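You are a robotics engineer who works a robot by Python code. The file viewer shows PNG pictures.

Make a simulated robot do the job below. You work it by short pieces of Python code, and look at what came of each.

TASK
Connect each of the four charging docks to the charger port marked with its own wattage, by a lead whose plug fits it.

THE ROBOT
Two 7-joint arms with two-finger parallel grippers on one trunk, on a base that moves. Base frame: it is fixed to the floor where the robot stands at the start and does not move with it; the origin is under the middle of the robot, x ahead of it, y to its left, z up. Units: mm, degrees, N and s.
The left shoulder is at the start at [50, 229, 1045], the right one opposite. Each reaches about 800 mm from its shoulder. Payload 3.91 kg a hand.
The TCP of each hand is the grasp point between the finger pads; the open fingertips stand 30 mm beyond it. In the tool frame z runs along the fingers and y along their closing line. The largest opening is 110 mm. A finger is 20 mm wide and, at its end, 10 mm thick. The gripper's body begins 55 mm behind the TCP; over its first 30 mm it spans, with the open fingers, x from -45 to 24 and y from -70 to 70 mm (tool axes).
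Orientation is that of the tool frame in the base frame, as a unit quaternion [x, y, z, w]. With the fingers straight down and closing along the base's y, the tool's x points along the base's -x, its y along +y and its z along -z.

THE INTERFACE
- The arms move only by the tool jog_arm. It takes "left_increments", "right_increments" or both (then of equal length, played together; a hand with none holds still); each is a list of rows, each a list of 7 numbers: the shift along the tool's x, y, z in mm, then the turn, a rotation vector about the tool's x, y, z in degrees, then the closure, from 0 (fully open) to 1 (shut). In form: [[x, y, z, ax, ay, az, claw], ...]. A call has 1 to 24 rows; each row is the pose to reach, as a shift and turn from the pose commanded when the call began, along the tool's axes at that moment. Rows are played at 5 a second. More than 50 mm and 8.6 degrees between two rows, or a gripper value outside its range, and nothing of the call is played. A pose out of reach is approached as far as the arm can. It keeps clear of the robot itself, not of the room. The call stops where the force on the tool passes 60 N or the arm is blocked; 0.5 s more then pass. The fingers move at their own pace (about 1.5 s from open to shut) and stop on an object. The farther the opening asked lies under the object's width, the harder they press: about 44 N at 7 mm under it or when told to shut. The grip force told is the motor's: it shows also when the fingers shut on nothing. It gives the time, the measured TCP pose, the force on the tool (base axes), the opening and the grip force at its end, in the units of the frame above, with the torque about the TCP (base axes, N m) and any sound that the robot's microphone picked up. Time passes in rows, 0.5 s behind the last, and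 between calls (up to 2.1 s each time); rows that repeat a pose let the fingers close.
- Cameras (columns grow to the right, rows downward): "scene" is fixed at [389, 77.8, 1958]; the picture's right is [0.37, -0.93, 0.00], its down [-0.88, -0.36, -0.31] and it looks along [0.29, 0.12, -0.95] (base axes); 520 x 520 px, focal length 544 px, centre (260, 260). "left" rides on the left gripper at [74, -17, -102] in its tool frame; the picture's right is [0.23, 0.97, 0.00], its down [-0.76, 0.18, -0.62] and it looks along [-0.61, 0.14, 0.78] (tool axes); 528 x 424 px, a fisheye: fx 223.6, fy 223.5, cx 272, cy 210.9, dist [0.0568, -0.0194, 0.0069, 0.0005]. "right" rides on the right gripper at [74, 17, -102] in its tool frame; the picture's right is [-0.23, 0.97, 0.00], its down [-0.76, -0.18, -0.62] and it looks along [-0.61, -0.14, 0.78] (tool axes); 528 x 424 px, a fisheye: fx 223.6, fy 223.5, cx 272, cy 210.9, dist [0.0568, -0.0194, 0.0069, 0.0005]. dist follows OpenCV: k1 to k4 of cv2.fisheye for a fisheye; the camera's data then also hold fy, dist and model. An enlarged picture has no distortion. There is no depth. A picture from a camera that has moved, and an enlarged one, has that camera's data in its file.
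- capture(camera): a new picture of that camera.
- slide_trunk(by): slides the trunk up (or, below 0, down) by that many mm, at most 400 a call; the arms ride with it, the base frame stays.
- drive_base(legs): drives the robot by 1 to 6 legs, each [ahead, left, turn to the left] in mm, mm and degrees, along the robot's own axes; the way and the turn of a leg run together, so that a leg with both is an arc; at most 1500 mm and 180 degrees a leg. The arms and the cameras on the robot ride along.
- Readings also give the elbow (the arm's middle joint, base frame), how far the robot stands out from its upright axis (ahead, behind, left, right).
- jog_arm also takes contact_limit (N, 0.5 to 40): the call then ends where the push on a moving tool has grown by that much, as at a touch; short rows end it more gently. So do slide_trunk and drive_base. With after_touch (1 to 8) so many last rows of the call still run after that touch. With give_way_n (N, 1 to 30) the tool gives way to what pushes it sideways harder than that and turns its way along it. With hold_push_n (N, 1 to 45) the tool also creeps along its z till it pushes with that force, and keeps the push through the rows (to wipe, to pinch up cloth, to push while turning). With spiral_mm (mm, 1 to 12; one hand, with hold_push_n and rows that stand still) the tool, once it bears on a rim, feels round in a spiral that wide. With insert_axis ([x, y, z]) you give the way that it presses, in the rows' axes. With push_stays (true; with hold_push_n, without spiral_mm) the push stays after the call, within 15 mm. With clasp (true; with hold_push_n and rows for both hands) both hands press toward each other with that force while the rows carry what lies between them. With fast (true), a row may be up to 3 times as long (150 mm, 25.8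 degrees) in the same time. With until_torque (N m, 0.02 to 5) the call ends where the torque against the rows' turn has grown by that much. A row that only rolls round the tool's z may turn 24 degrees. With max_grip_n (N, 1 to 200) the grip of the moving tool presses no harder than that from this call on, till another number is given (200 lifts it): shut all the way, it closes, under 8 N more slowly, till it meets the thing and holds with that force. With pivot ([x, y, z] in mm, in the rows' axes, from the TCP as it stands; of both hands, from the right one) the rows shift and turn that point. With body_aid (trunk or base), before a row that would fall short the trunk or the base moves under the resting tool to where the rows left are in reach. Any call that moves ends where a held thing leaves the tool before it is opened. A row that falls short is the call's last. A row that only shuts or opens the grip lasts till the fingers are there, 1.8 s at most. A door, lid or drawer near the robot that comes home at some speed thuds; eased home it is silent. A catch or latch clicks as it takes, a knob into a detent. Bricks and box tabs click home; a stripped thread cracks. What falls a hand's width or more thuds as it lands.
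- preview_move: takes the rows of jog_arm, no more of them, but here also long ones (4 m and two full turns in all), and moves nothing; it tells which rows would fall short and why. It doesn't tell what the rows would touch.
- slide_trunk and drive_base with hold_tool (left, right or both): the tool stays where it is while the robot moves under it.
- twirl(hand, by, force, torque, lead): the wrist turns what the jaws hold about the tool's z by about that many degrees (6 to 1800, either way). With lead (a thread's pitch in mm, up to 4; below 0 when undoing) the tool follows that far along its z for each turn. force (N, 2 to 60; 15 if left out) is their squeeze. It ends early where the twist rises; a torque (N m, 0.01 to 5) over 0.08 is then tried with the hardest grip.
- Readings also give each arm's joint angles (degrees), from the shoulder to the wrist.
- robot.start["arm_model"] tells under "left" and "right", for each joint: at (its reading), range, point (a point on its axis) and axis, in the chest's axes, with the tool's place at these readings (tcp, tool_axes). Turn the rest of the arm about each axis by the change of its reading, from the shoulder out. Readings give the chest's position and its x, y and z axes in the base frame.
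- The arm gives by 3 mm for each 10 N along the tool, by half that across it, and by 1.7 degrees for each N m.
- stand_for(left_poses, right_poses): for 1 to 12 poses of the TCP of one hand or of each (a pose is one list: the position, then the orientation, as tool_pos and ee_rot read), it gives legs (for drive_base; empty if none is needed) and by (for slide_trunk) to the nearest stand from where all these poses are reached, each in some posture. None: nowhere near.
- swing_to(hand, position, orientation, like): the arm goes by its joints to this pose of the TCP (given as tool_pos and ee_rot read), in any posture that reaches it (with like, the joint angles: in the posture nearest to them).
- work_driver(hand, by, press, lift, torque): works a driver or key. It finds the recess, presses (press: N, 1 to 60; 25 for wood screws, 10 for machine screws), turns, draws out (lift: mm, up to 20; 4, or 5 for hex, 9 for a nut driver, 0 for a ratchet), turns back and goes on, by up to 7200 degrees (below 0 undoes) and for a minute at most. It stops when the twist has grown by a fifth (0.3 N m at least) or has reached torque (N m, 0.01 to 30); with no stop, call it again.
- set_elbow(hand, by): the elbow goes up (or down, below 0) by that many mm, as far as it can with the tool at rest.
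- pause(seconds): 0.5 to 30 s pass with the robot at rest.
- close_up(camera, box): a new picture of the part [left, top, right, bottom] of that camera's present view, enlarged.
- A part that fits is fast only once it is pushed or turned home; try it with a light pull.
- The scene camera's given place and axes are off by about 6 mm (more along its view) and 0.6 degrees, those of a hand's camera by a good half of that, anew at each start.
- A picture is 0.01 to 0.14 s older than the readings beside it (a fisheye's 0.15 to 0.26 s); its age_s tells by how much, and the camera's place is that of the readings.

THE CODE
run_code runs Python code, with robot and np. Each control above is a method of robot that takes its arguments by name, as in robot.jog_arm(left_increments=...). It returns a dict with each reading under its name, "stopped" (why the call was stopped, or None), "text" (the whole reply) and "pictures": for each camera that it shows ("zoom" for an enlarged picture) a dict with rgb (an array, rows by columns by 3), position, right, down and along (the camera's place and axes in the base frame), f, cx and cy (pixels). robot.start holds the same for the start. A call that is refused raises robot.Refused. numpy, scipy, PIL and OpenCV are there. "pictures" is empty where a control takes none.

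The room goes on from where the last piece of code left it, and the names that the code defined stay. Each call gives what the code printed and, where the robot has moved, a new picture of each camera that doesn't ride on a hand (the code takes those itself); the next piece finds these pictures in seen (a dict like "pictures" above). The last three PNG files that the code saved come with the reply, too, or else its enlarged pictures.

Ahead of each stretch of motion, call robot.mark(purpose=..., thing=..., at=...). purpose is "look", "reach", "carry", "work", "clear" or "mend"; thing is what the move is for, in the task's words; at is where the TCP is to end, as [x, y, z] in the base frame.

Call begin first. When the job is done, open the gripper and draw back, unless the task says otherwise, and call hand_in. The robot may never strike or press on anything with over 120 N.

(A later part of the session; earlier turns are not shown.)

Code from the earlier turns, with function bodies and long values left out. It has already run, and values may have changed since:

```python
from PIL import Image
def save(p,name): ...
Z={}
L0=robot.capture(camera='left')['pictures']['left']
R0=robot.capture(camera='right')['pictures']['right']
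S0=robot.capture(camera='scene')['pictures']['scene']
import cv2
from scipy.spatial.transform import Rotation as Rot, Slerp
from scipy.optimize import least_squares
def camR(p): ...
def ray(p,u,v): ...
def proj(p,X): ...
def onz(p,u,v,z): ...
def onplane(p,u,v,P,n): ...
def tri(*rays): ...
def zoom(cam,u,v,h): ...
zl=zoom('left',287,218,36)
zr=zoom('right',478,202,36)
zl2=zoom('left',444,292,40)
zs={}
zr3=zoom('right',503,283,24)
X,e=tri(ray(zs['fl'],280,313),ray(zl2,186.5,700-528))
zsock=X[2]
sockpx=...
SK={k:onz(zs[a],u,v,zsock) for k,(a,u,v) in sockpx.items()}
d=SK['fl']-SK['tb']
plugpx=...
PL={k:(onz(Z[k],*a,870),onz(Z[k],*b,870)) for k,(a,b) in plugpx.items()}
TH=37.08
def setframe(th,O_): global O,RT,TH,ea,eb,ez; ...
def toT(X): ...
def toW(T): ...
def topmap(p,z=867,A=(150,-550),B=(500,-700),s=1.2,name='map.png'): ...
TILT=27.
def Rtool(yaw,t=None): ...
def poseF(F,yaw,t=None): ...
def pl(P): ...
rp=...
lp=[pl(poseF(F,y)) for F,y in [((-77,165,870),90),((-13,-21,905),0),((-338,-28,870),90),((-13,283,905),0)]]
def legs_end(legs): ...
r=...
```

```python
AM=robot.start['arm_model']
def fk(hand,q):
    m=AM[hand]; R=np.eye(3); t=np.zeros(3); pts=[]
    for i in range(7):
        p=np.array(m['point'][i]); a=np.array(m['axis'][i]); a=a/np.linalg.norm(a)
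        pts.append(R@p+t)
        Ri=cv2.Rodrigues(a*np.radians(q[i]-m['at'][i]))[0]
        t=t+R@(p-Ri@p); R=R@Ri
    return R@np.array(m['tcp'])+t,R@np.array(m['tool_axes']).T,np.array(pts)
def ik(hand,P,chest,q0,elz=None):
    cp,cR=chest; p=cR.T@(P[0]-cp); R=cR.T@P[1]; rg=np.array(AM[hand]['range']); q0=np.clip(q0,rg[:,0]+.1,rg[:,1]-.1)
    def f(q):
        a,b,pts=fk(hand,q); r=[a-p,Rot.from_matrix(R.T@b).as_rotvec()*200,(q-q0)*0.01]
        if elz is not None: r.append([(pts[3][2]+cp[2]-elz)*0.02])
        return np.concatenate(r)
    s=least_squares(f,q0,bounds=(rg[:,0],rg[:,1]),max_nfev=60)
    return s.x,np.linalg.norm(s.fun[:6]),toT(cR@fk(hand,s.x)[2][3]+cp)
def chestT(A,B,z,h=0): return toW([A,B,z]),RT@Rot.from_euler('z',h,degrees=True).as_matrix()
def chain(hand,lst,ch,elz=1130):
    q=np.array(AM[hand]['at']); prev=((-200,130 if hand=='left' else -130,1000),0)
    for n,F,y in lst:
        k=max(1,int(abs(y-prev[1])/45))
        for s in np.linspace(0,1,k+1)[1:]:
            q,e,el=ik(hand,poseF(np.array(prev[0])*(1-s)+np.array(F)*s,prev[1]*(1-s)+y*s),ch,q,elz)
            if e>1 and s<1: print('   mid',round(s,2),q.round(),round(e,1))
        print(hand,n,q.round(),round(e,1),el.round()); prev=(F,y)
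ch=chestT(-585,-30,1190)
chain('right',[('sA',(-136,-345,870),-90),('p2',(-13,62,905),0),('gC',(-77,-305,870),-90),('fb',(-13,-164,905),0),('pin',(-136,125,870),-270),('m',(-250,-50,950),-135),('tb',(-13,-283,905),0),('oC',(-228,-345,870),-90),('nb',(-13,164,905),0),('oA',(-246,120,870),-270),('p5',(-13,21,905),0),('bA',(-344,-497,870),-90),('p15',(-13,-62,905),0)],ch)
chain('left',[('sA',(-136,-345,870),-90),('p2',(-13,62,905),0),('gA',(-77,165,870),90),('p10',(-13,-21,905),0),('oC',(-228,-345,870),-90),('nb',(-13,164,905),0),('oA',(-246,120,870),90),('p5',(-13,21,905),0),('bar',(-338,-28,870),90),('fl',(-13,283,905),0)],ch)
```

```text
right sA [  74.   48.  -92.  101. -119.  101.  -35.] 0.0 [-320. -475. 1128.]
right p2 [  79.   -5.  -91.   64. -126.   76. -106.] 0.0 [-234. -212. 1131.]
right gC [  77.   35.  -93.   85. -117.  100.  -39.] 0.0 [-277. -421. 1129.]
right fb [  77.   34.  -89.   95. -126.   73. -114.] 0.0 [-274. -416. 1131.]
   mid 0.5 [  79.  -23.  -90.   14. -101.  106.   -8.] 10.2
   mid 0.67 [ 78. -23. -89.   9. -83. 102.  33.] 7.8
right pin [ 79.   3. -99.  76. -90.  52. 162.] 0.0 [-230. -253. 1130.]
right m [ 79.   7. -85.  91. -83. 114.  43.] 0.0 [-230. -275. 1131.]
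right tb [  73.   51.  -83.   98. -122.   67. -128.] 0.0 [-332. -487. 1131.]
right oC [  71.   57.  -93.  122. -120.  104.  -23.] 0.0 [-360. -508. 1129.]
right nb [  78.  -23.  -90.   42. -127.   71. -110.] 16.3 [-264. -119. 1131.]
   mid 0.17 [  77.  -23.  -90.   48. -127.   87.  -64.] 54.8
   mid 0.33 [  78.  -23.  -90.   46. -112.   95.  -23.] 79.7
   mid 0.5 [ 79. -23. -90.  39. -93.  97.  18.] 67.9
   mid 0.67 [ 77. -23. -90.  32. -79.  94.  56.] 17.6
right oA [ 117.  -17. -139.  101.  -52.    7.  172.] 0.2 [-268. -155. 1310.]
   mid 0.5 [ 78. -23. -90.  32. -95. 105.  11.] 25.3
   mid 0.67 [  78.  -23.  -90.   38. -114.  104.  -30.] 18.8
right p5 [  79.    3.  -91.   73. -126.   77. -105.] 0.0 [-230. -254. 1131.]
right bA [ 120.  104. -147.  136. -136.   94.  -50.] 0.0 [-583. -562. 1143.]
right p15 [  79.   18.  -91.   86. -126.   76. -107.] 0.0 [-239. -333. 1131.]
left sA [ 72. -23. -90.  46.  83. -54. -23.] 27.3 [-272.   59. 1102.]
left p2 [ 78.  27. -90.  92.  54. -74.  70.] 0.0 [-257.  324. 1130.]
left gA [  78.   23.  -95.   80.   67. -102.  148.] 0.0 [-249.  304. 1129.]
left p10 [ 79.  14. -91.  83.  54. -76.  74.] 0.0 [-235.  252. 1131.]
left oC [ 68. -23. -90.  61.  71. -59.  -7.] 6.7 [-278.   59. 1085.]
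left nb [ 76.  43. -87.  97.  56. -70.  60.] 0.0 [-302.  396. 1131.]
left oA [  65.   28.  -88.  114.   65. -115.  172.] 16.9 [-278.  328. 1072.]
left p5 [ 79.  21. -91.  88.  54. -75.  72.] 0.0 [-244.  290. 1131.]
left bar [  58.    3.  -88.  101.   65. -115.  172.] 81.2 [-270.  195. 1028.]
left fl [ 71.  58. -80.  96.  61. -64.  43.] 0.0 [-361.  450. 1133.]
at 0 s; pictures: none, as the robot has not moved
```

```python
TILT=24.
for A,B,z in [(-570,20,1190),(-570,40,1190),(-590,30,1190)]:
    ch=chestT(A,B,z); print('---',A,B,z)
    chain('right',[('sA',(-136,-345,870),-90),('p2',(-13,62,905),0),('gC',(-77,-305,870),-90),('m',(-250,-50,950),-180),('pin',(-136,125,870),-270),('m',(-250,-50,950),-180),('tb',(-13,-283,905),0),('oC',(-228,-345,870),-90),('nb',(-13,164,905),0),('m',(-250,-50,950),-135),('oA',(-246,120,870),-270),('m',(-270,20,930),-180),('p5',(-13,21,905),0)],ch,1150)
    chain('left',[('gA',(-77,165,870),90),('p10',(-13,-21,905),0),('fl',(-13,283,905),0)],ch,1150)
print('blue')
ch=chestT(-780,-260,1190)
chain('left',[('bar',(-338,-28,870),90)],ch,1150); chain('right',[('bA',(-344,-497,870),-90)],ch,1150)
save(zoom('scene',230,430,70),'a.png'); save(zoom('scene',410,460,60),'b.png')
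```

```text
--- -570 20 1190
right sA [  77.   58.  -96.  105. -117.   94.  -40.] 0.0 [-342. -460. 1148.]
right p2 [  83.    5.  -96.   76. -119.   75. -103.] 0.0 [-212. -215. 1150.]
right gC [  81.   45.  -98.   90. -113.   93.  -41.] 0.0 [-289. -413. 1150.]
right m [ 82.  29. -88. 107. -74.  95.  80.] 0.0 [-241. -340. 1150.]
right pin [  83.   10. -103.   87.  -90.   52.  166.] 0.0 [-214. -244. 1149.]
right m [ 82.  29. -88. 107. -74.  95.  79.] 0.0 [-241. -340. 1151.]
right tb [  77.   58.  -88.   98. -115.   64. -135.] 0.0 [-341. -460. 1151.]
right oC [  72.   69.  -95.  125. -120.   97.  -31.] 0.0 [-397. -491. 1149.]
right nb [  83.  -16.  -97.   52. -116.   74. -107.] 0.0 [-230. -105. 1150.]
right m [ 82.  18. -89. 105. -81. 108.  45.] 0.0 [-222. -285. 1150.]
right oA [ 123.  -16. -144.  110.  -51.    2.  172.] 0.1 [-264. -110. 1336.]
right m [ 83.  16. -93. 102. -74.  88.  85.] 0.0 [-220. -277. 1151.]
right p5 [  83.   12.  -96.   83. -119.   75. -104.] 0.0 [-215. -254. 1151.]
left gA [  83.   18. -101.   81.   75.  -97.  155.] 0.0 [-222.  327. 1148.]
left p10 [ 83.   5. -96.  76.  61. -75.  77.] 0.0 [-212.  256. 1151.]
left fl [ 79.  53. -91.  99.  63. -66.  52.] 0.0 [-321.  484. 1151.]
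--- -570 40 1190
right sA [  76.   60.  -94.  104. -117.   93.  -43.] 0.0 [-354. -448. 1148.]
right p2 [  83.    8.  -96.   80. -119.   75. -103.] 0.0 [-213. -214. 1150.]
right gC [  80.   47.  -98.   90. -114.   92.  -44.] 0.0 [-298. -403. 1150.]
right m [ 81.  32. -87. 109. -74.  96.  78.] 0.0 [-250. -337. 1150.]
right pin [  83.   14. -103.   90.  -91.   52.  165.] 0.0 [-217. -243. 1149.]
right m [ 82.  32. -87. 109. -74.  96.  78.] 0.0 [-250. -337. 1151.]
right tb [  77.   60.  -87.   96. -114.   63. -138.] 0.0 [-351. -447. 1151.]
right oC [  69.   72.  -92.  124. -121.   96.  -35.] 0.0 [-414. -478. 1150.]
right nb [  83.  -11.  -97.   58. -117.   74. -105.] 0.0 [-223. -108. 1150.]
right m [ 82.  22. -89. 108. -81. 109.  44.] 0.0 [-227. -285. 1150.]
right oA [ 124.  -14. -146.  113.  -43.    0.  162.] 0.1 [-263. -101. 1341.]
right m [ 83.  20. -93. 105. -74.  89.  84.] 0.0 [-225. -277. 1151.]
right p5 [  83.   16.  -96.   86. -120.   75. -104.] 0.0 [-219. -253. 1151.]
left gA [  83.   15. -102.   78.   76.  -97.  156.] 0.0 [-218.  330. 1148.]
left p10 [ 83.   1. -96.  73.  62. -75.  77.] 0.0 [-212.  255. 1151.]
left fl [ 80.  50. -91.  99.  62. -67.  55.] 0.0 [-311.  495. 1151.]
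--- -590 30 1190
right sA [  78.   56.  -95.   99. -116.   93.  -44.] 0.0 [-356. -446. 1148.]
right p2 [  83.    5.  -96.   72. -118.   74. -107.] 0.0 [-232. -206. 1150.]
right gC [  81.   43.  -98.   85. -113.   92.  -45.] 0.0 [-304. -397. 1150.]
right m [ 82.  29. -87. 103. -74.  97.  76.] 0.0 [-263. -333. 1150.]
right pin [  83.   11. -103.   83.  -87.   52.  160.] 0.0 [-234. -238. 1149.]
right m [ 82.  29. -87. 103. -74.  97.  75.] 0.0 [-262. -333. 1151.]
right tb [  78.   56.  -88.   92. -113.   63. -139.] 0.0 [-353. -444. 1150.]
right oC [  73.   68.  -94.  120. -120.   96.  -35.] 0.0 [-413. -479. 1149.]
right nb [  83.  -16.  -97.   47. -115.   72. -111.] 0.0 [-250.  -94. 1150.]
right m [ 82.  19. -88. 102. -82. 109.  41.] 0.0 [-243. -282. 1150.]
right oA [ 119.  -11. -143.  108.  -57.    7.  172.] 0.2 [-269. -130. 1324.]
right m [ 83.  18. -92.  99. -74.  90.  81.] 0.0 [-241. -274. 1151.]
right p5 [  83.   12.  -95.   79. -118.   73. -108.] 0.0 [-235. -245. 1150.]
left gA [  83.   15. -101.   74.   75.  -96.  151.] 0.0 [-238.  318. 1147.]
left p10 [ 83.   1. -96.  69.  63. -74.  73.] 0.0 [-232.  247. 1151.]
left fl [ 80.  49. -91.  94.  64. -66.  51.] 0.0 [-325.  480. 1151.]
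blue
left bar [  81.   37. -101.  101.   70.  -98.  157.] 0.0 [-474.  140. 1147.]
right bA [  81.   38. -101.  103. -110.   98.  -23.] 0.0 [-478. -665. 1148.]
at 0 s; pictures: a.png, b.png
```

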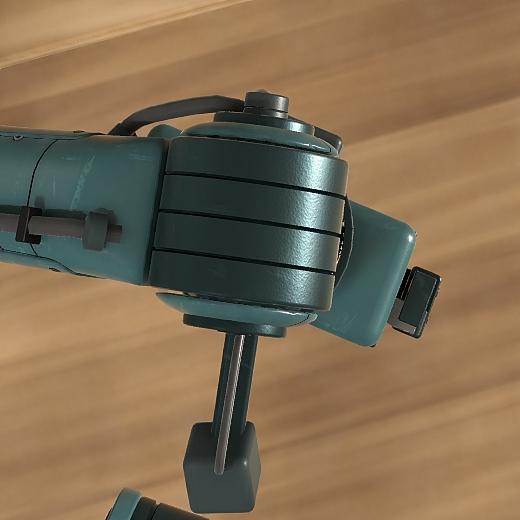

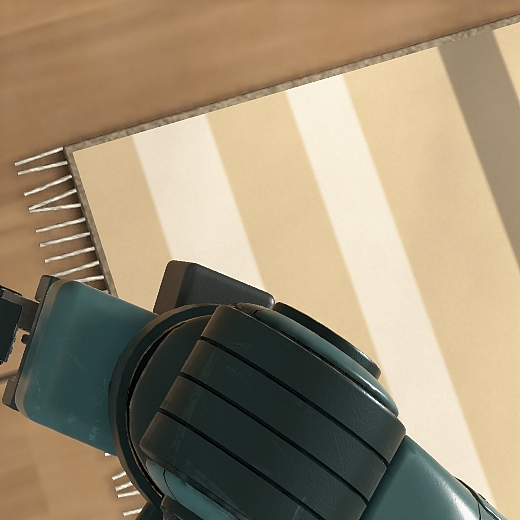

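```python
r=robot.stand_for(left_poses=[[-400,-600,1000,0,1,0,0]],right_poses=[[-400,-900,1000,0,1,0,0]]); print(r['text'])
for A in (150,180,220,250,280):
    r=robot.stand_for(left_poses=[pl(poseF((A,259,1200),0,90))],right_poses=[pl(poseF((A,-199,1200),0,90))]); print(A,r['legs'],r['by'],legs_end(r['legs']) if r['legs'] else None)
```

```text
legs: [[-150.0, -450.0, 0.0]]
by: 200.0
150 [[375.0, 75.0, 0.0], [0.0, 0.0, 30.0]] 0.0 (array([-549.75,  -11.58,    0.  ]), -7.079999999999998)
180 [[375.0, 75.0, 0.0], [0.0, 0.0, 30.0]] 100.0 (array([-549.75,  -11.58,    0.  ]), -7.079999999999998)
220 [[375.0, 75.0, 0.0], [0.0, 0.0, 30.0]] 100.0 (array([-549.75,  -11.58,    0.  ]), -7.079999999999998)
250 [[375.0, 75.0, 0.0], [0.0, 0.0, 30.0]] 100.0 (array([-549.75,  -11.58,    0.  ]), -7.079999999999998)
280 None None None
at 0 s; pictures: scene
```

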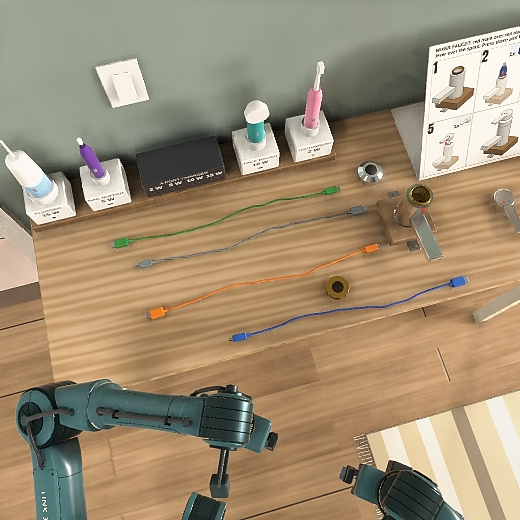

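```python
last=robot.start
def show(r,hands=('left','right')):
    global last; last=r
    print('t',r['time'],'stopped',r['stopped'])
    for h in hands:
        R=Rot.from_quat(r[h+'_ee_rot']).as_matrix(); F=toT(np.array(r[h+'_tool_pos'])+30*R[:,2]); Rt=RT.T@R
        yaw=np.degrees(np.arctan2(-Rt[0,1],Rt[1,1])); tl=np.degrees(np.arctan2(-Rt[2,0],-Rt[2,2])); roll=np.degrees(np.arcsin(Rt[2,1]))
        print(h,'F',F,'yaw/tilt/roll %.1f %.1f %.1f'%(yaw,tl,roll),'f',RT.T@np.array(r[h+'_ft_force']),'open',r[h+'_opening'],r[h+'_grip_force'],'q',np.round(r[h+'_joint angles']),'el',toT(r[h+'_elbow']).round())
    known=('time','left_','right_','trunk travel','robot x','stands out','chest ')
    for l in r['text'].split('\n'):
        if not l.startswith(known) or 'mean' in l: print('  >',l)
robot.mark(purpose='reach',thing='the leads on the table',at=[715,215,1143])
r=robot.slide_trunk(by=145); show(r)
r=robot.drive_base(legs=[[329,-22,37.0]]); show(r)
print(r['text']); print(toT(r['chest position']))
```

```text
t 2.3 stopped None
left F [-501.23   15.8  1169.5 ] yaw/tilt/roll -37.0 -0.0 0.0 f [-0.1  0.7  0.4] open 109.8 0.1 q [ 103.   33.  -68.  102.  108. -115.   76.] el [-413.  273. 1253.]
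right F [-660.06 -190.06 1112.3 ] yaw/tilt/roll -37.1 -0.0 0.0 f [-0.06 -0.58 -0.7 ] open 110.2 0.2 q [  91.   35.  -64.  109.  -79.  115. -103.] el [-878. -350. 1199.]
t 4.6 stopped None
left F [-197.66  159.41 1169.7 ] yaw/tilt/roll 0.4 -0.0 0.0 f [-1.24 -0.32 -0.3 ] open 109.8 0.1 q [ 103.   33.  -68.  102.  108. -115.   76.] el [-285.  413. 1253.]
right F [-198.79 -101.33 1113.2 ] yaw/tilt/roll 0.3 -0.0 0.0 f [-0.04  0.28  0.4 ] open 110.2 0.0 q [  91.   35.  -64.  109.  -79.  115. -103.] el [-277. -358. 1203.]
time: 4.6
left_tool_pos: [552.8, 423.7, 1199.7]
left_ee_rot: [-0.321, 0.947, 0.0, 0.0]
left_ft_force: [-0.8, -1.0, -0.3]
left_wrist_torque: [-0.01, 0.0, 0.01]
left_opening: 109.8
left_grip_force: 0.1
left_joint angles: [103.1, 32.9, -68.1, 102.1, 108.5, -115.2, 75.6]
left_elbow: [330.7, 573.2, 1252.9]
right_tool_pos: [709.1, 215.0, 1143.2]
right_ee_rot: [-0.32, 0.947, 0.0, 0.0]
right_ft_force: [-0.2, 0.2, 0.4]
right_wrist_torque: [0.02, -0.06, 0.03]
right_opening: 110.2
right_grip_force: 0.0
right_joint angles: [91.4, 35.0, -63.5, 109.2, -79.2, 115.2, -103.2]
right_elbow: [801.3, -37.2, 1203.1]
trunk travel left (down, up): [-407.0, 96.0]
robot x, y, heading: [313.9, 84.9, 37.4]
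stands out: [441.0, 295.0, 449.0, 461.0]
chest position: [314.0, 82.2, 1186.8]
chest axes: [[0.7952, 0.6064, 0.0007], [-0.6064, 0.7952, 0.0003], [-0.0004, -0.0007, 1.0]]
[-594.07   30.94 1186.8 ]
at 5 s; pictures: scene
```

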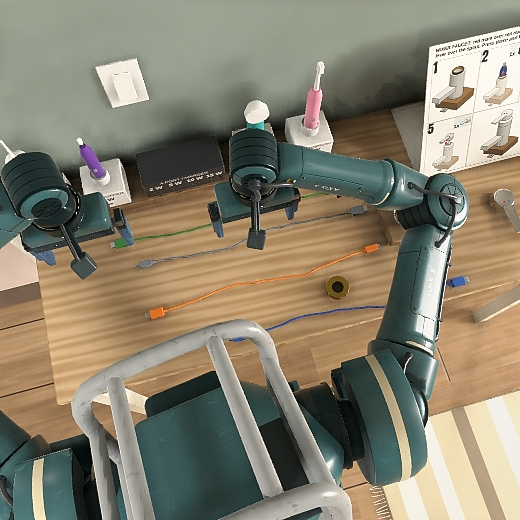

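```python
L1=robot.capture(camera='left')['pictures']['left']
R1=robot.capture(camera='right')['pictures']['right']
Image.fromarray(L1['rgb']).resize((1056,848),Image.LANCZOS).save('l.png')
Image.fromarray(R1['rgb']).resize((1056,848),Image.LANCZOS).save('r.png')
zg=zoom('scene',75,220,70); save(zg,'a.png')
print(robot.capture(camera='right').keys())
```

```text
dict_keys(['stopped', 'text', 'taken', 'pictures'])
at 5 s; pictures: l.png, r.png, a.png
```

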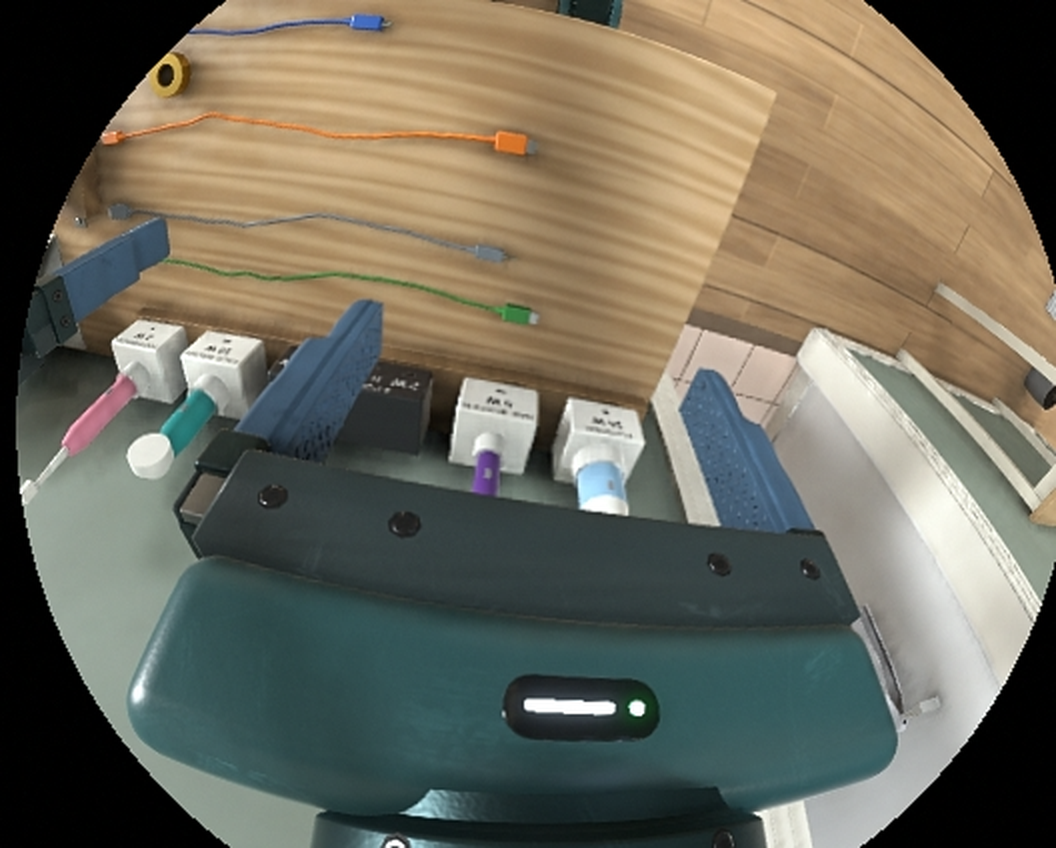

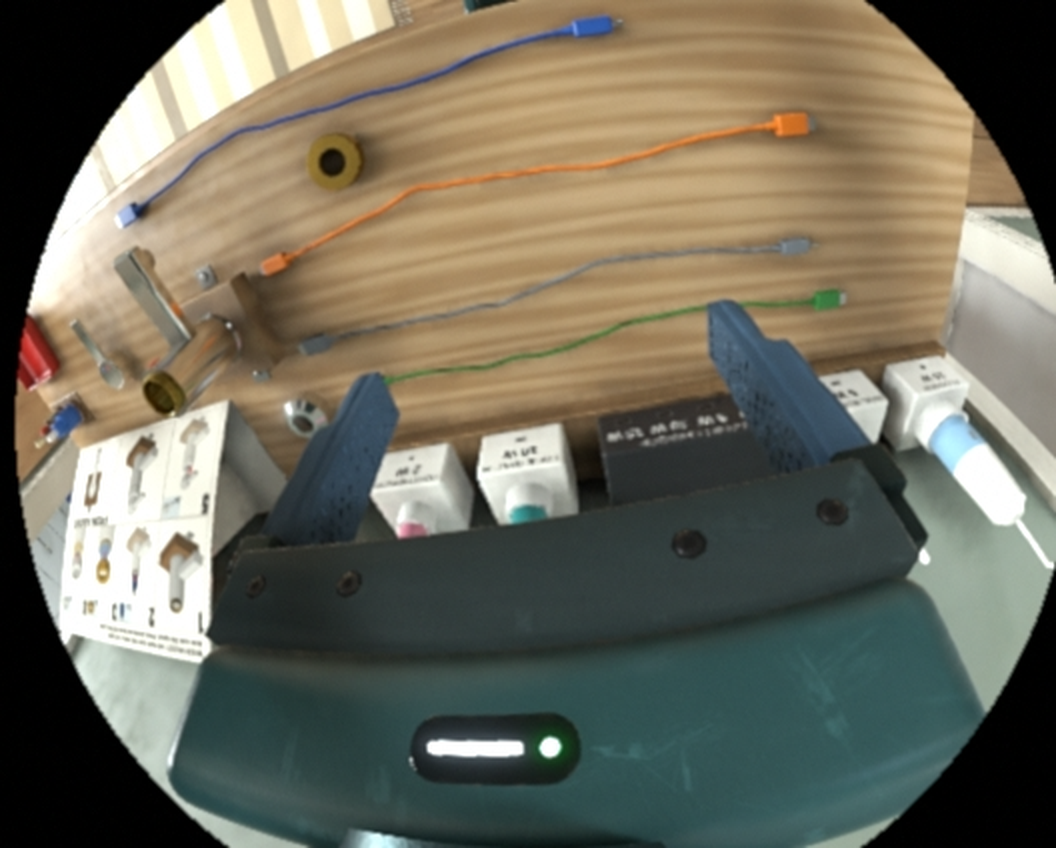

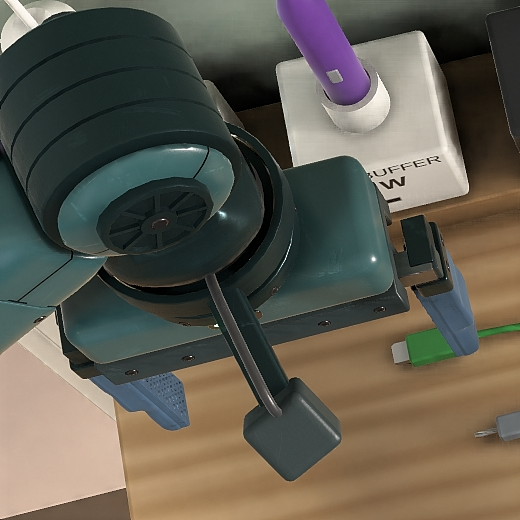

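```python
SKT={k:toT(v) for k,v in SK.items()}
CUR={'left':L1,'right':R1,'scene':S0}
def cap(cam):
    CUR[cam]=robot.capture(camera=cam)['pictures'][cam]; CUR[cam]['cam']=cam; return CUR[cam]
def look(cam,T,h=30):
    u,v=proj(CUR[cam],toW(T)); W,H=(520,520) if cam=='scene' else (528,424)
    u=np.clip(u,h,W-h); v=np.clip(v,h,H-h)
    z=zoom(cam,u,v,h); z['cam']=cam; return z
def rect(p,T0,ex,ey,w,h,s):
    xs=(np.arange(int(w*s))+.5)/s-w/2; ys=(np.arange(int(h*s))+.5)/s-h/2
    XX,YY=np.meshgrid(xs,ys)
    T=np.array(T0,float)+XX[...,None]*np.array(ex,float)+YY[...,None]*np.array(ey,float)
    d=(T@RT.T+O-p['position'])@camR(p)
    u=p['cx']+p['f']*d[...,0]/d[...,2]-.5; v=p['cy']+p['f']*d[...,1]/d[...,2]-.5
    return cv2.remap(p['rgb'],u.astype(np.float32),v.astype(np.float32),cv2.INTER_CUBIC)
def grid(tiles,n,name):
    h=max(t.shape[0] for t in tiles); w=max(t.shape[1] for t in tiles)
    out=np.zeros((h*((len(tiles)+n-1)//n),w*n,3),np.uint8)
    for i,t in enumerate(tiles): out[(i//n)*h:(i//n)*h+t.shape[0],(i%n)*w:(i%n)*w+t.shape[1]]=t
    Image.fromarray(out).save(name)
views=[]
for k,(a,u,v) in sockpx.items(): zs[a]['cam']='scene'; views.append((k,zs[a],'S'))
zl2['cam']='left'; zr3['cam']='right'; zl['cam']='left'; zr['cam']='right'
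for z in Z.values(): z['cam']='scene'
views.append(('fl',zl2,'L0'))
for k in ('p2','p5','p10','p15'): views.append((k,zr3,'R0'))
for k in ('fl','nb','p2','fb','tb'): views.append((k,look('left',SKT[k],20),'L1'))
for k in ('fl','p5','p10','p15','fb','tb'): views.append((k,look('right',SKT[k],20),'R1'))
tiles=[]
for k,z,n in views:
    t=rect(z,SKT[k],(0,-1,0),(0,0,-1),30,24,8); cv2.putText(t,k+' '+n,(2,12),0,.45,(255,0,0),1); tiles.append(t)
grid(tiles,6,'a.png')
PLT={k:(toT(a),toT(b)) for k,(a,b) in PL.items()}
ZL1={k:look('left',(PLT[k][0]+PLT[k][1])/2,24) for k in ('gL','sL','oL','bL','sR')}
ZR1={k:look('right',(PLT[k][0]+PLT[k][1])/2,24) for k in ('gL','sL','oL','bL','sR','oR','bR')}
pviews=[(k,Z[k],'S') for k in Z]+[('bL',zl,'L0'),('bL',zr,'R0')]+[(k,z,'L1') for k,z in ZL1.items()]+[(k,z,'R1') for k,z in ZR1.items()]
tiles=[]
for k,z,n in pviews:
    t=rect(z,(PLT[k][0]+PLT[k][1])/2,(0,-1,0),(-1,0,0),66,40,5); cv2.putText(t,k+' '+n,(2,12),0,.45,(255,0,0),1); tiles.append(t)
grid(tiles,4,'b.png')
```

```text
at 5 s; pictures: a.png, b.png
```

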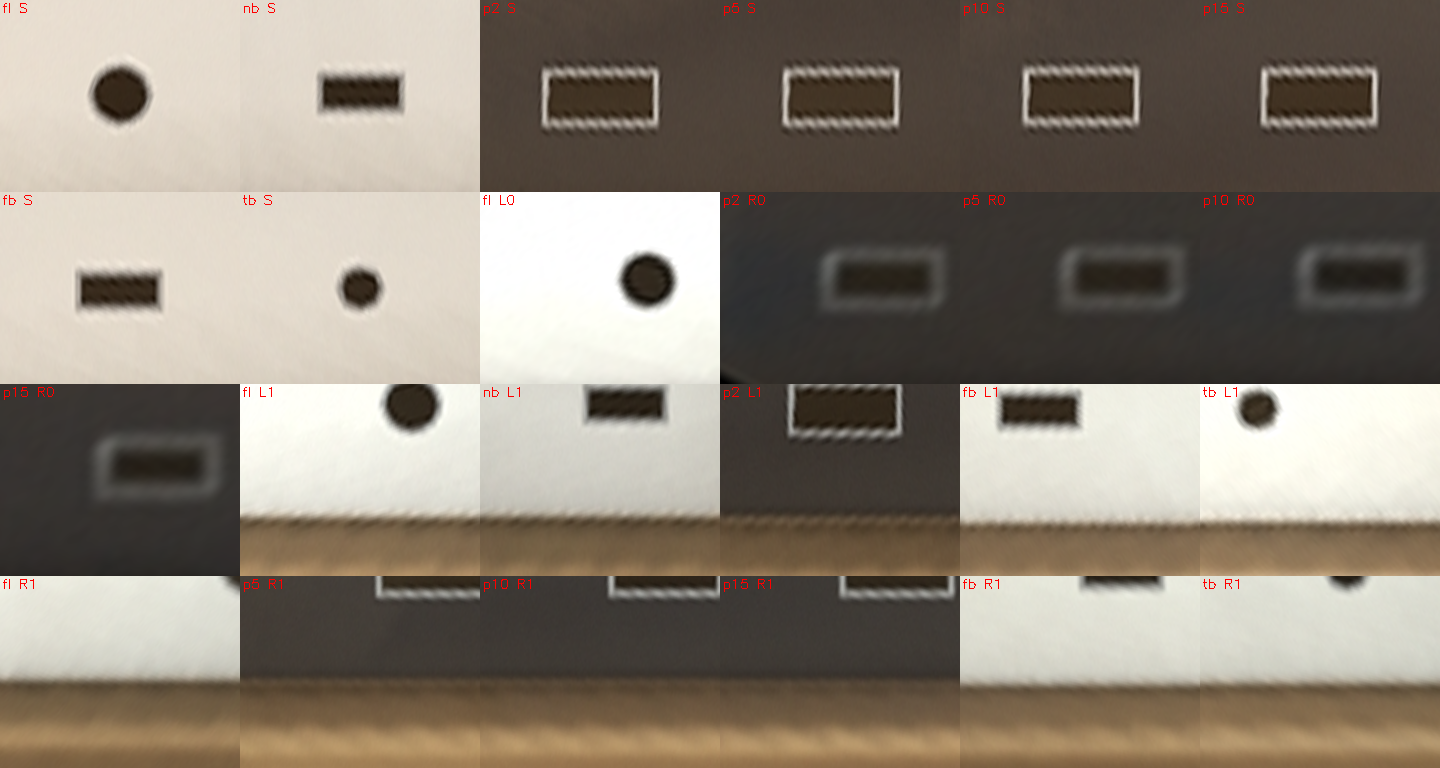

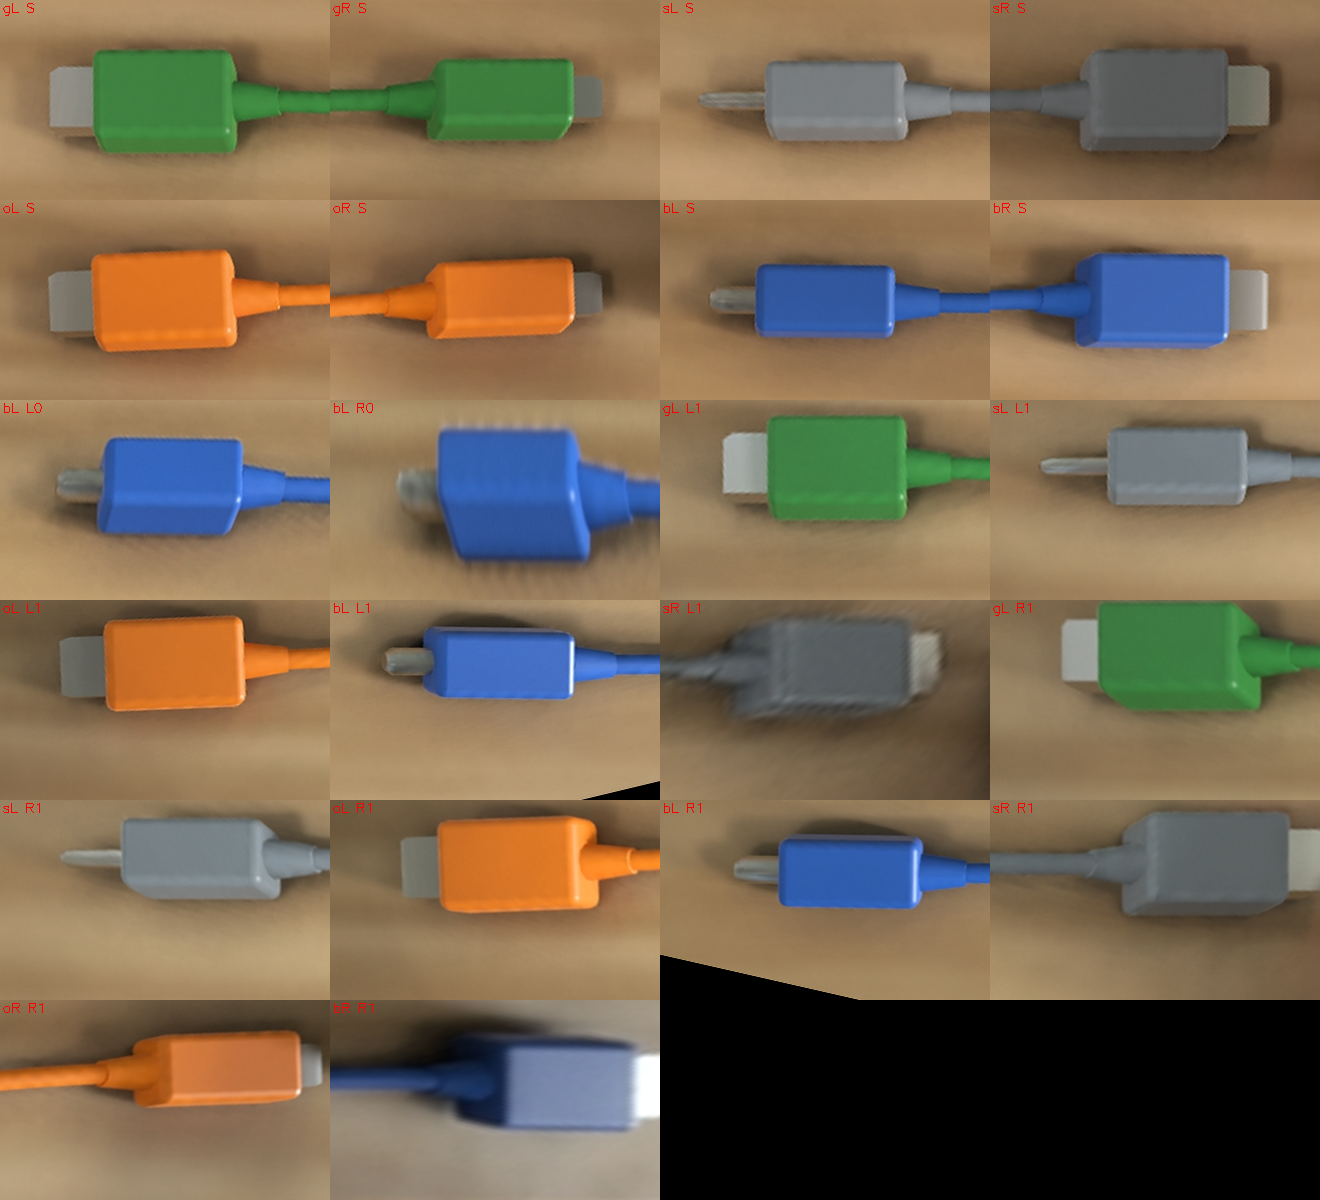

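```python
def findsock(z,k,T0,w=44,h=44,s=8,prefer_low=True):
    im=rect(z,T0,(0,-1,0),(0,0,-1),w,h,s).astype(np.float32).mean(2)
    n=(int(22*s),int(13*s)); xs=(np.arange(n[0])+.5-n[0]/2)/s; ys=(np.arange(n[1])+.5-n[1]/2)/s; X,Y=np.meshgrid(xs,ys)
    if k[0]=='p': t=((abs(X)<7.4)&(abs(Y)<3.65))*1.0-((abs(X)<6.6)&(abs(Y)<2.85))*1.2
    elif k in('nb','fb'): t=-1.0*((abs(X)<5)&(abs(Y)<2.1))
    else: t=-1.0*(np.hypot(X,Y)<(3.4 if k=='fl' else 2.4))
    t=cv2.GaussianBlur(t.astype(np.float32),(0,0),s*.3)
    c=cv2.matchTemplate(im,t,cv2.TM_CCOEFF_NORMED); c[cv2.erode((im>3).astype(np.uint8),np.ones((n[1],n[0])),anchor=(0,0))[:c.shape[0],:c.shape[1]]==0]=0
    _,m,_,(x,y)=cv2.minMaxLoc(c)
    return np.array(T0)+np.array([0,-((x+n[0]/2)/s-w/2),-((y+n[1]/2)/s-h/2)]),m
def meta(z): return {k:v for k,v in z.items() if k!='rgb'}
OBS=[]  # cam, view, point, nominal cam pos, nominal R, unit dir in cam, sigma mm
def addobs(z,view,name,T,sig=.25):
    n=z.get('nom',z)
    d=camR(z).T@(toW(T)-z['position']); OBS.append((z['cam'],view,name,np.array(n['position']),camR(n),d/np.linalg.norm(d),sig))
for k,z,n in views:
    T,m=findsock(z,k,SKT[k]+[0,-3,5],60,44); print(k,n,T,round(m,2)); addobs(z,n,k,T,.6 if n=='R0' else .25)
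bb=[(93,237,50,153),(427,573,59,140),(765,908,61,141),(1080,1229,49,151),(93,237,251,351),(427,575,258,338),(755,895,265,337),(1076,1230,254,348),(98,243,438,535),(439,590,429,562),(767,907,416,520),(1108,1247,429,505),(104,245,617,711),(423,574,627,699),None,(1098,1261,601,711),(121,281,818,899),(438,599,816,912),(779,922,835,908),(1122,1290,812,916),(134,301,1031,1107),None]
PT={k:v.copy() for k,v in SKT.items()}
for i,((k,z,n),b) in enumerate(zip(pviews,bb)):
    if b is None: continue
    x=(b[0]+b[1])/2-(i%4)*330-165; y=(b[2]+b[3])/2-(i//4)*200-100
    T=(PLT[k][0]+PLT[k][1])/2+np.array([-y/5,-x/5,0]); addobs(z,n,k,T,.3); PT.setdefault(k,T)
PLUGS=list(Z.keys()); SOCKS=list(SKT.keys())
CAL={c:np.zeros(6) for c in ('scene','left','right')}; VW={}
EXTRA=[]
def BA(verbose=True):
    names=list(PT); vs=sorted({o[1] for o in OBS if o[0]!='scene'}); cams=list(CAL)
    x0=np.concatenate([CAL[c] for c in cams]+[VW.get(v,np.zeros(6)) for v in vs]+[PT[n] for n in names])
    def unp(x):
        return {c:x[6*i:6*i+6] for i,c in enumerate(cams)},{v:x[18+6*i:24+6*i] for i,v in enumerate(vs)},{n:x[18+6*len(vs)+3*i:21+6*len(vs)+3*i] for i,n in enumerate(names)}
    def f(x):
        C,V,P=unp(x); r=[]; cache={}
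        for cam,v,n,pos,R,d,sg in OBS:
            if (cam,v) not in cache:
                e=C[cam]+V.get(v,0); cache[cam,v]=(e[:3],cv2.Rodrigues(np.radians(e[3:]))[0])
            t,dR=cache[cam,v]
            q=dR.T@(R.T@(toW(P[n])-pos)-t); r.append(np.cross(q,d)/sg)
        for c in cams: r.append(C[c]/(np.array([6,6,10,.6,.6,.6]) if c=='scene' else np.array([3,3,4,.35,.35,.35])))
        for v in vs: r.append(V[v]/np.array([.5,.5,.5,.06,.06,.06]))
        zz=np.array([P[k][2] for k in PLUGS]); r.append((zz-zz.mean())/.3)
        S=np.array([P[k] for k in SOCKS]); r.append((S[:,2]-S[:,2].mean())/.1); r.append((S[:,0]-np.polyval(np.polyfit(S[:,1],S[:,0],1),S[:,1]))/.1)
        for g in EXTRA: r.append(np.atleast_1d(g(C,V,P)))
        return np.concatenate(r)
    s=least_squares(f,x0,loss='soft_l1',f_scale=2.); C,V,P=unp(s.x); CAL.update(C); VW.update(V); PT.update(P)
    sd=np.sqrt(np.diag(np.linalg.inv(s.jac.T@s.jac))); Cs,Vs,Ps=unp(sd)
    e=np.linalg.norm(s.fun[:3*len(OBS)].reshape(-1,3),axis=1)
    print('rms',np.sqrt((e**2).mean()),[(OBS[i][1],OBS[i][2],round(e[i],1)) for i in np.argsort(-e)[:4]])
    if verbose:
        for c in cams: print(c,C[c],Cs[c])
        for v in vs[-6:]: print(v,V[v])
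        for n in names: print(n,P[n],Ps[n])
BA()
FZ={}
for cam,pts in (('left',[(180,166),(355,200)]),('right',[(185,202),(365,166)])):
    for i,(u,v) in enumerate(pts): FZ[cam,110,i]=zoom(cam,u,v,32)
grid([z['rgb'] for z in FZ.values()],2,'a.png')
```

```text
fl S [ -0.07 282.9  905.52] 0.99
nb S [ -0.22 163.68 905.77] 0.99
p2 S [  0.08  62.42 905.14] 0.92
p5 S [  0.07  20.8  905.27] 0.92
p10 S [ -0.01 -20.89 905.39] 0.92
p15 S [  0.04 -62.52 905.27] 0.92
fb S [   0.11 -163.7   905.02] 0.99
tb S [  -0.07 -282.65  905.27] 0.99
fl L0 [ -0.07 277.03 906.39] 1.0
p2 R0 [  0.08  57.05 906.52] 0.77
p5 R0 [  0.07  15.55 906.64] 0.77
p10 R0 [ -0.01 -25.89 906.89] 0.75
p15 R0 [  0.04 -67.4  907.02] 0.74
fl L1 [ -0.07 276.53 914.89] 0.99
nb L1 [ -0.22 160.56 914.89] 0.99
p2 L1 [  0.08  61.92 914.27] 0.83
fb L1 [   0.11 -158.7   914.14] 0.99
tb L1 [  -0.07 -274.77  914.27] 0.99
fl R1 [ -0.07 266.9  918.64] 0.99
p5 R1 [  0.07  11.8  918.27] 0.86
p10 R1 [ -0.01 -29.01 918.27] 0.87
p15 R1 [  0.04 -69.77 918.27] 0.87
fb R1 [   0.11 -169.07  918.14] 0.98
tb R1 [  -0.07 -286.02  918.27] 0.99
rms 0.22111685130592526 [('L1', 'sL', np.float64(0.5)), ('R1', 'fl', np.float64(0.5)), ('R1', 'sL', np.float64(0.5)), ('R1', 'oR', np.float64(0.3))]
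scene [-0.    0.31 -4.34  0.43  0.15  0.19] [3.33 4.31 3.39 0.22 0.18 0.17]
left [-0.87  0.94 -1.95 -0.14 -0.08  0.04] [1.66 1.95 2.67 0.16 0.13 0.15]
right [ 0.25 -0.07  4.46  0.1   0.18  0.11] [2.12 2.06 2.93 0.16 0.13 0.15]
L0 [ 0.01 -0.22 -0.03  0.02  0.01 -0.  ]
L1 [-0.03  0.25  0.   -0.02 -0.01  0.01]
R0 [ 0.01  0.36 -0.14 -0.04  0.02  0.05]
R1 [ 0.   -0.36  0.21  0.04 -0.02 -0.05]
fl [ 11.03 279.96 904.1 ] [2.33 2.12 3.3 ]
nb [ 10.73 159.83 904.09] [2.49 2.19 3.3 ]
p2 [ 10.48  57.73 904.08] [2.66 2.33 3.3 ]
p5 [ 10.39  15.79 904.09] [2.74 2.41 3.3 ]
p10 [ 10.29 -26.26 904.08] [2.82 2.5  3.3 ]
p15 [ 10.19 -68.27 904.09] [2.91 2.59 3.3 ]
fb [   9.95 -170.38  904.09] [3.13 2.86 3.3 ]
tb [   9.65 -290.53  904.09] [3.42 3.25 3.3 ]
gL [-66.12 159.96 865.87] [2.33 2.06 3.28]
gR [ -66.32 -312.43  865.86] [3.34 3.25 3.27]
sL [-126.45  119.28  865.91] [2.22 2.   3.28]
sR [-127.55 -353.17  865.87] [3.26 3.31 3.27]
oL [-237.09  118.44  865.85] [1.96 1.83 3.28]
oR [-219.31 -353.55  865.83] [3.06 3.23 3.27]
bL [-330.51  -32.95  865.86] [2.09 2.09 3.24]
bR [-338.16 -505.31  865.86] [3.3  3.8  3.27]
at 5 s; pictures: a.png
```

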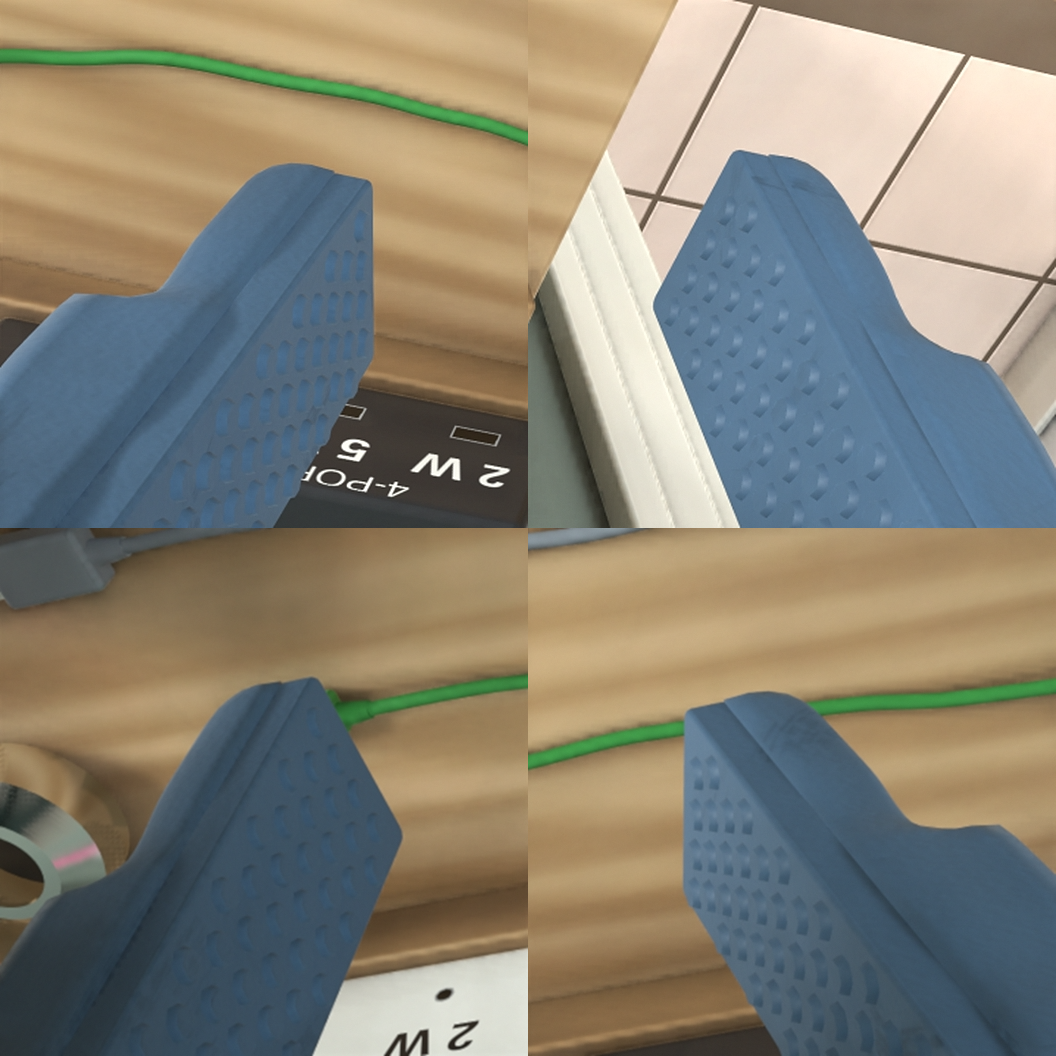

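```python
def orth(M): U,_,Vt=np.linalg.svd(M); return U@Vt
CT={'right':(np.array([74,17.2,-102.]),orth(np.array([[-.2268,.9739,0],[-.7617,-.1776,-.6232],[-.607,-.1411,.7821]]).T)),
    'left':(np.array([74,-17.2,-102.]),orth(np.array([[.2268,.9739,0],[-.7617,.1776,-.6232],[-.607,.1411,.7821]]).T))}
FO=[]
def addfing(cam,z,u,v,X):
    d=np.array([(u-z['cx'])/z['f'],(v-z['cy'])/z['f'],1]); FO.append((cam,d/np.linalg.norm(d),np.array(X,float)))
for cam,i,sy,a,b in [('left',0,-1,(372,179),(373,360)),('left',1,1,(206,149),(125,305)),('right',0,-1,(316,148),(403,309)),('right',1,1,(157,181),(156,363))]:
    addfing(cam,FZ[cam,110,i],*a,(10,55*sy,30)); addfing(cam,FZ[cam,110,i],*b,(-10,55*sy,30))
def fingres(C,V,P):
    r=[]
    for cam,d,X in FO:
        e=C[cam]; q=cv2.Rodrigues(np.radians(e[3:]))[0].T@(CT[cam][1].T@(X-CT[cam][0])-e[:3]); r.append(np.cross(q,d)/.4)
    return np.concatenate(r)
def camtool(cam):
    e=CAL[cam]; return CT[cam][0]+CT[cam][1]@e[:3],CT[cam][1]@cv2.Rodrigues(np.radians(e[3:]))[0]
def fingcheck():
    for cam,d,X in FO:
        o,R=camtool(cam); dd=R@d; print(cam,X,o+dd*(X[2]-o[2])/dd[2])
fingcheck()
EXTRA[:]=[fingres]; BA(); fingcheck()
```

```text
left [ 10. -55.  30.] [  7.06 -57.33  30.  ]
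left [-10. -55.  30.] [-12.96 -57.35  30.  ]
left [10. 55. 30.] [ 6.85 55.12 30.  ]
left [-10.  55.  30.] [-12.74  55.32  30.  ]
right [ 10. -55.  30.] [  6.94 -56.76  30.  ]
right [-10. -55.  30.] [-12.81 -56.94  30.  ]
right [10. 55. 30.] [ 7.09 55.55 30.  ]
right [-10.  55.  30.] [-12.31  55.59  30.  ]
rms 0.31376413840912976 [('L0', 'bL', np.float64(0.8)), ('R1', 'fl', np.float64(0.7)), ('L1', 'bL', np.float64(0.7)), ('L1', 'sL', np.float64(0.6))]
scene [-0.8   1.35 -2.09  0.39  0.16  0.24] [3.06 4.19 1.93 0.21 0.16 0.08]
left [ 0.79 -1.77 -0.36 -0.22 -0.12  0.07] [0.33 0.44 0.52 0.14 0.09 0.08]
right [ 0.31 -2.75  5.68  0.08  0.17  0.16] [0.33 0.47 0.51 0.15 0.09 0.08]
L0 [-0.37 -0.35 -0.14  0.02 -0.01 -0.  ]
L1 [-0.35  0.33  0.03 -0.03 -0.02  0.  ]
R0 [ 0.06  0.24 -0.22 -0.03  0.03  0.05]
R1 [ 0.47 -0.29  0.29  0.03 -0.01 -0.05]
fl [ 10.3  280.62 901.78] [1.18 0.92 1.07]
nb [  9.89 160.54 901.77] [1.15 0.74 1.08]
p2 [  9.55  58.48 901.76] [1.15 0.68 1.08]
p5 [  9.42  16.52 901.77] [1.16 0.68 1.08]
p10 [  9.28 -25.51 901.77] [1.17 0.69 1.08]
p15 [  9.14 -67.5  901.77] [1.19 0.72 1.08]
fb [   8.8  -169.55  901.77] [1.24 0.87 1.07]
tb [   8.39 -289.62  901.77] [1.33 1.15 1.08]
gL [-66.85 160.77 863.4 ] [1.11 0.69 0.93]
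gR [ -67.49 -311.49  863.38] [1.32 1.15 0.93]
sL [-127.21  120.14  863.43] [0.98 0.6  0.93]
sR [-128.72 -352.16  863.39] [1.19 1.19 0.93]
oL [-237.83  119.4   863.36] [0.83 0.53 0.93]
oR [-220.43 -352.48  863.34] [1.04 1.12 0.93]
bL [-331.28  -31.85  863.38] [0.77 0.47 0.84]
bR [-339.37 -504.14  863.38] [1.16 1.59 0.93]
left [ 10. -55.  30.] [  9.83 -55.19  30.  ]
left [-10. -55.  30.] [ -9.79 -55.23  30.  ]
left [10. 55. 30.] [ 9.52 54.87 30.  ]
left [-10.  55.  30.] [-9.66 55.07 30.  ]
right [ 10. -55.  30.] [  9.56 -54.9   30.  ]
right [-10. -55.  30.] [ -9.78 -55.1   30.  ]
right [10. 55. 30.] [ 9.61 55.12 30.  ]
right [-10.  55.  30.] [-9.4  55.15 30.  ]
at 5 s; pictures: none, as the robot has not moved
```

```python
def reframe():
    global RT,O
    W={k:toW(v) for k,v in PT.items() if k!='ftip'}
    S=np.array([W[k] for k in SOCKS]); d=W['fl']-W['tb']; c=S.mean(0); c[2]=0
    setframe(np.degrees(np.arctan2(d[1],d[0]))-90,c)
    for k in W: PT[k]=toT(W[k])
    print('frame',TH,O)
PT['ftip']=np.array([0,9.7,30.])
def FX(X,ft): return np.array([ft[0]+np.sign(X[0])*ft[1],X[1],ft[2]])
def fingres(C,V,P):
    r=[(P['ftip']-[0,9.7,30])/[.3,.3,2]]; Rc={c:cv2.Rodrigues(np.radians(C[c][3:]))[0] for c in CT}
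    for cam,d,X in FO:
        q=Rc[cam].T@(CT[cam][1].T@(FX(X,P['ftip'])-CT[cam][0])-C[cam][:3]); r.append(np.cross(q,d)/.3)
    return np.concatenate(r)
EXTRA[:]=[fingres]; BA(False); reframe(); print(PT['ftip'],PT['sR'],PT['p2'])
def meas(h,r=None):
    r=r or last; return np.array(r[h+'_tool_pos'],float),Rot.from_quat(r[h+'_ee_rot']).as_matrix()
YAW={'left':0.,'right':0.}; CLAW={'left':0.,'right':0.}
def state(h):
    p,R=meas(h); Rt=RT.T@R; yaw=np.degrees(np.arctan2(-Rt[0,1],Rt[1,1])); yaw+=360*round((YAW[h]-yaw)/360)
    return np.r_[toT(p+30*R[:,2]),yaw,np.degrees(np.arctan2(-Rt[2,0],-Rt[2,2])),CLAW[h]]
def cl(w): return 1-w/110
from scipy.interpolate import PchipInterpolator
def mkpath(h,wps,vmax=42,wmax=7.8):
    W=np.array([state(h)]+[list(w) for w in wps],float)
    seg=np.maximum(np.maximum(np.linalg.norm(np.diff(W[:,:3],axis=0),axis=1)/vmax,np.linalg.norm(np.diff(W[:,3:5],axis=0),axis=1)/wmax),.3)
    s=np.r_[0,np.cumsum(seg)]; f=PchipInterpolator(s,W); D=f(np.linspace(0,s[-1],400))
    c=np.r_[0,np.cumsum(np.maximum(np.linalg.norm(np.diff(D[:,:3],axis=0),axis=1)/vmax,np.linalg.norm(np.diff(D[:,3:5],axis=0),axis=1)/wmax)+1e-6)]
    return D,c
def sample(h,D,c,n):
    w=np.ones(n); 
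    if n>=4: w[0]=.4;w[1]=.8;w[-1]=.3;w[-2]=.7
    t=np.cumsum(w)/w.sum()*c[-1]; Q=np.array([np.interp(t,c,D[:,j]) for j in range(6)]).T
    p0,R0_=meas(h); rows=[]
    for q in Q:
        p,R=poseF(q[:3],q[3],q[4]); rows.append([*map(float,R0_.T@(p-p0)),*map(float,Rot.from_matrix(R0_.T@R).as_rotvec(degrees=True)),float(np.clip(q[5],0,1))])
    return rows,Q
def plan(vmax=42,wmax=7.8,nmin=1,**hw):
    P={h:mkpath(h,w,vmax,wmax) for h,w in hw.items()}
    n=max(nmin,int(np.ceil(max(c[-1] for D,c in P.values())+1.8)))
    return {h:sample(h,*P[h],n) for h in P}
def prev(pn): 
    r=robot.preview_move(**{h+'_increments':v[0] for h,v in pn.items()}); print([len(v[0]) for v in pn.values()],r['text']); return r
def run(pn,**kw):
    r=robot.jog_arm(**{h+'_increments':v[0] for h,v in pn.items()},**kw)
    for h,v in pn.items(): YAW[h]=v[1][-1,3]; CLAW[h]=v[1][-1,5]
    show(r,list(pn)); return r
g=PT['sR']
pn=plan(right=[(g[0]-15,g[1]+70,g[2]+110,-70,19,cl(50)),(g[0],g[1]+14,g[2]+35,-90.3,24,cl(38))],left=[(-125,325,990,-85,35,0)])
r=prev(pn); print(r)
```

```text
rms 0.3158887921861641 [('L0', 'bL', np.float64(0.8)), ('R1', 'fl', np.float64(0.7)), ('L1', 'bL', np.float64(0.7)), ('L1', 'sL', np.float64(0.6))]
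frame 36.88950348318001 [816.89 417.82   0.  ]
[-0.08  9.63 28.7 ] [-136.94 -348.14  864.5 ] [ -0.01  62.99 902.82]
[14, 14] every row is in reach
{'stopped': None, 'text': 'every row is in reach', 'every row is in reach': '', 'pictures': {}}
at 5 s; pictures: scene
```

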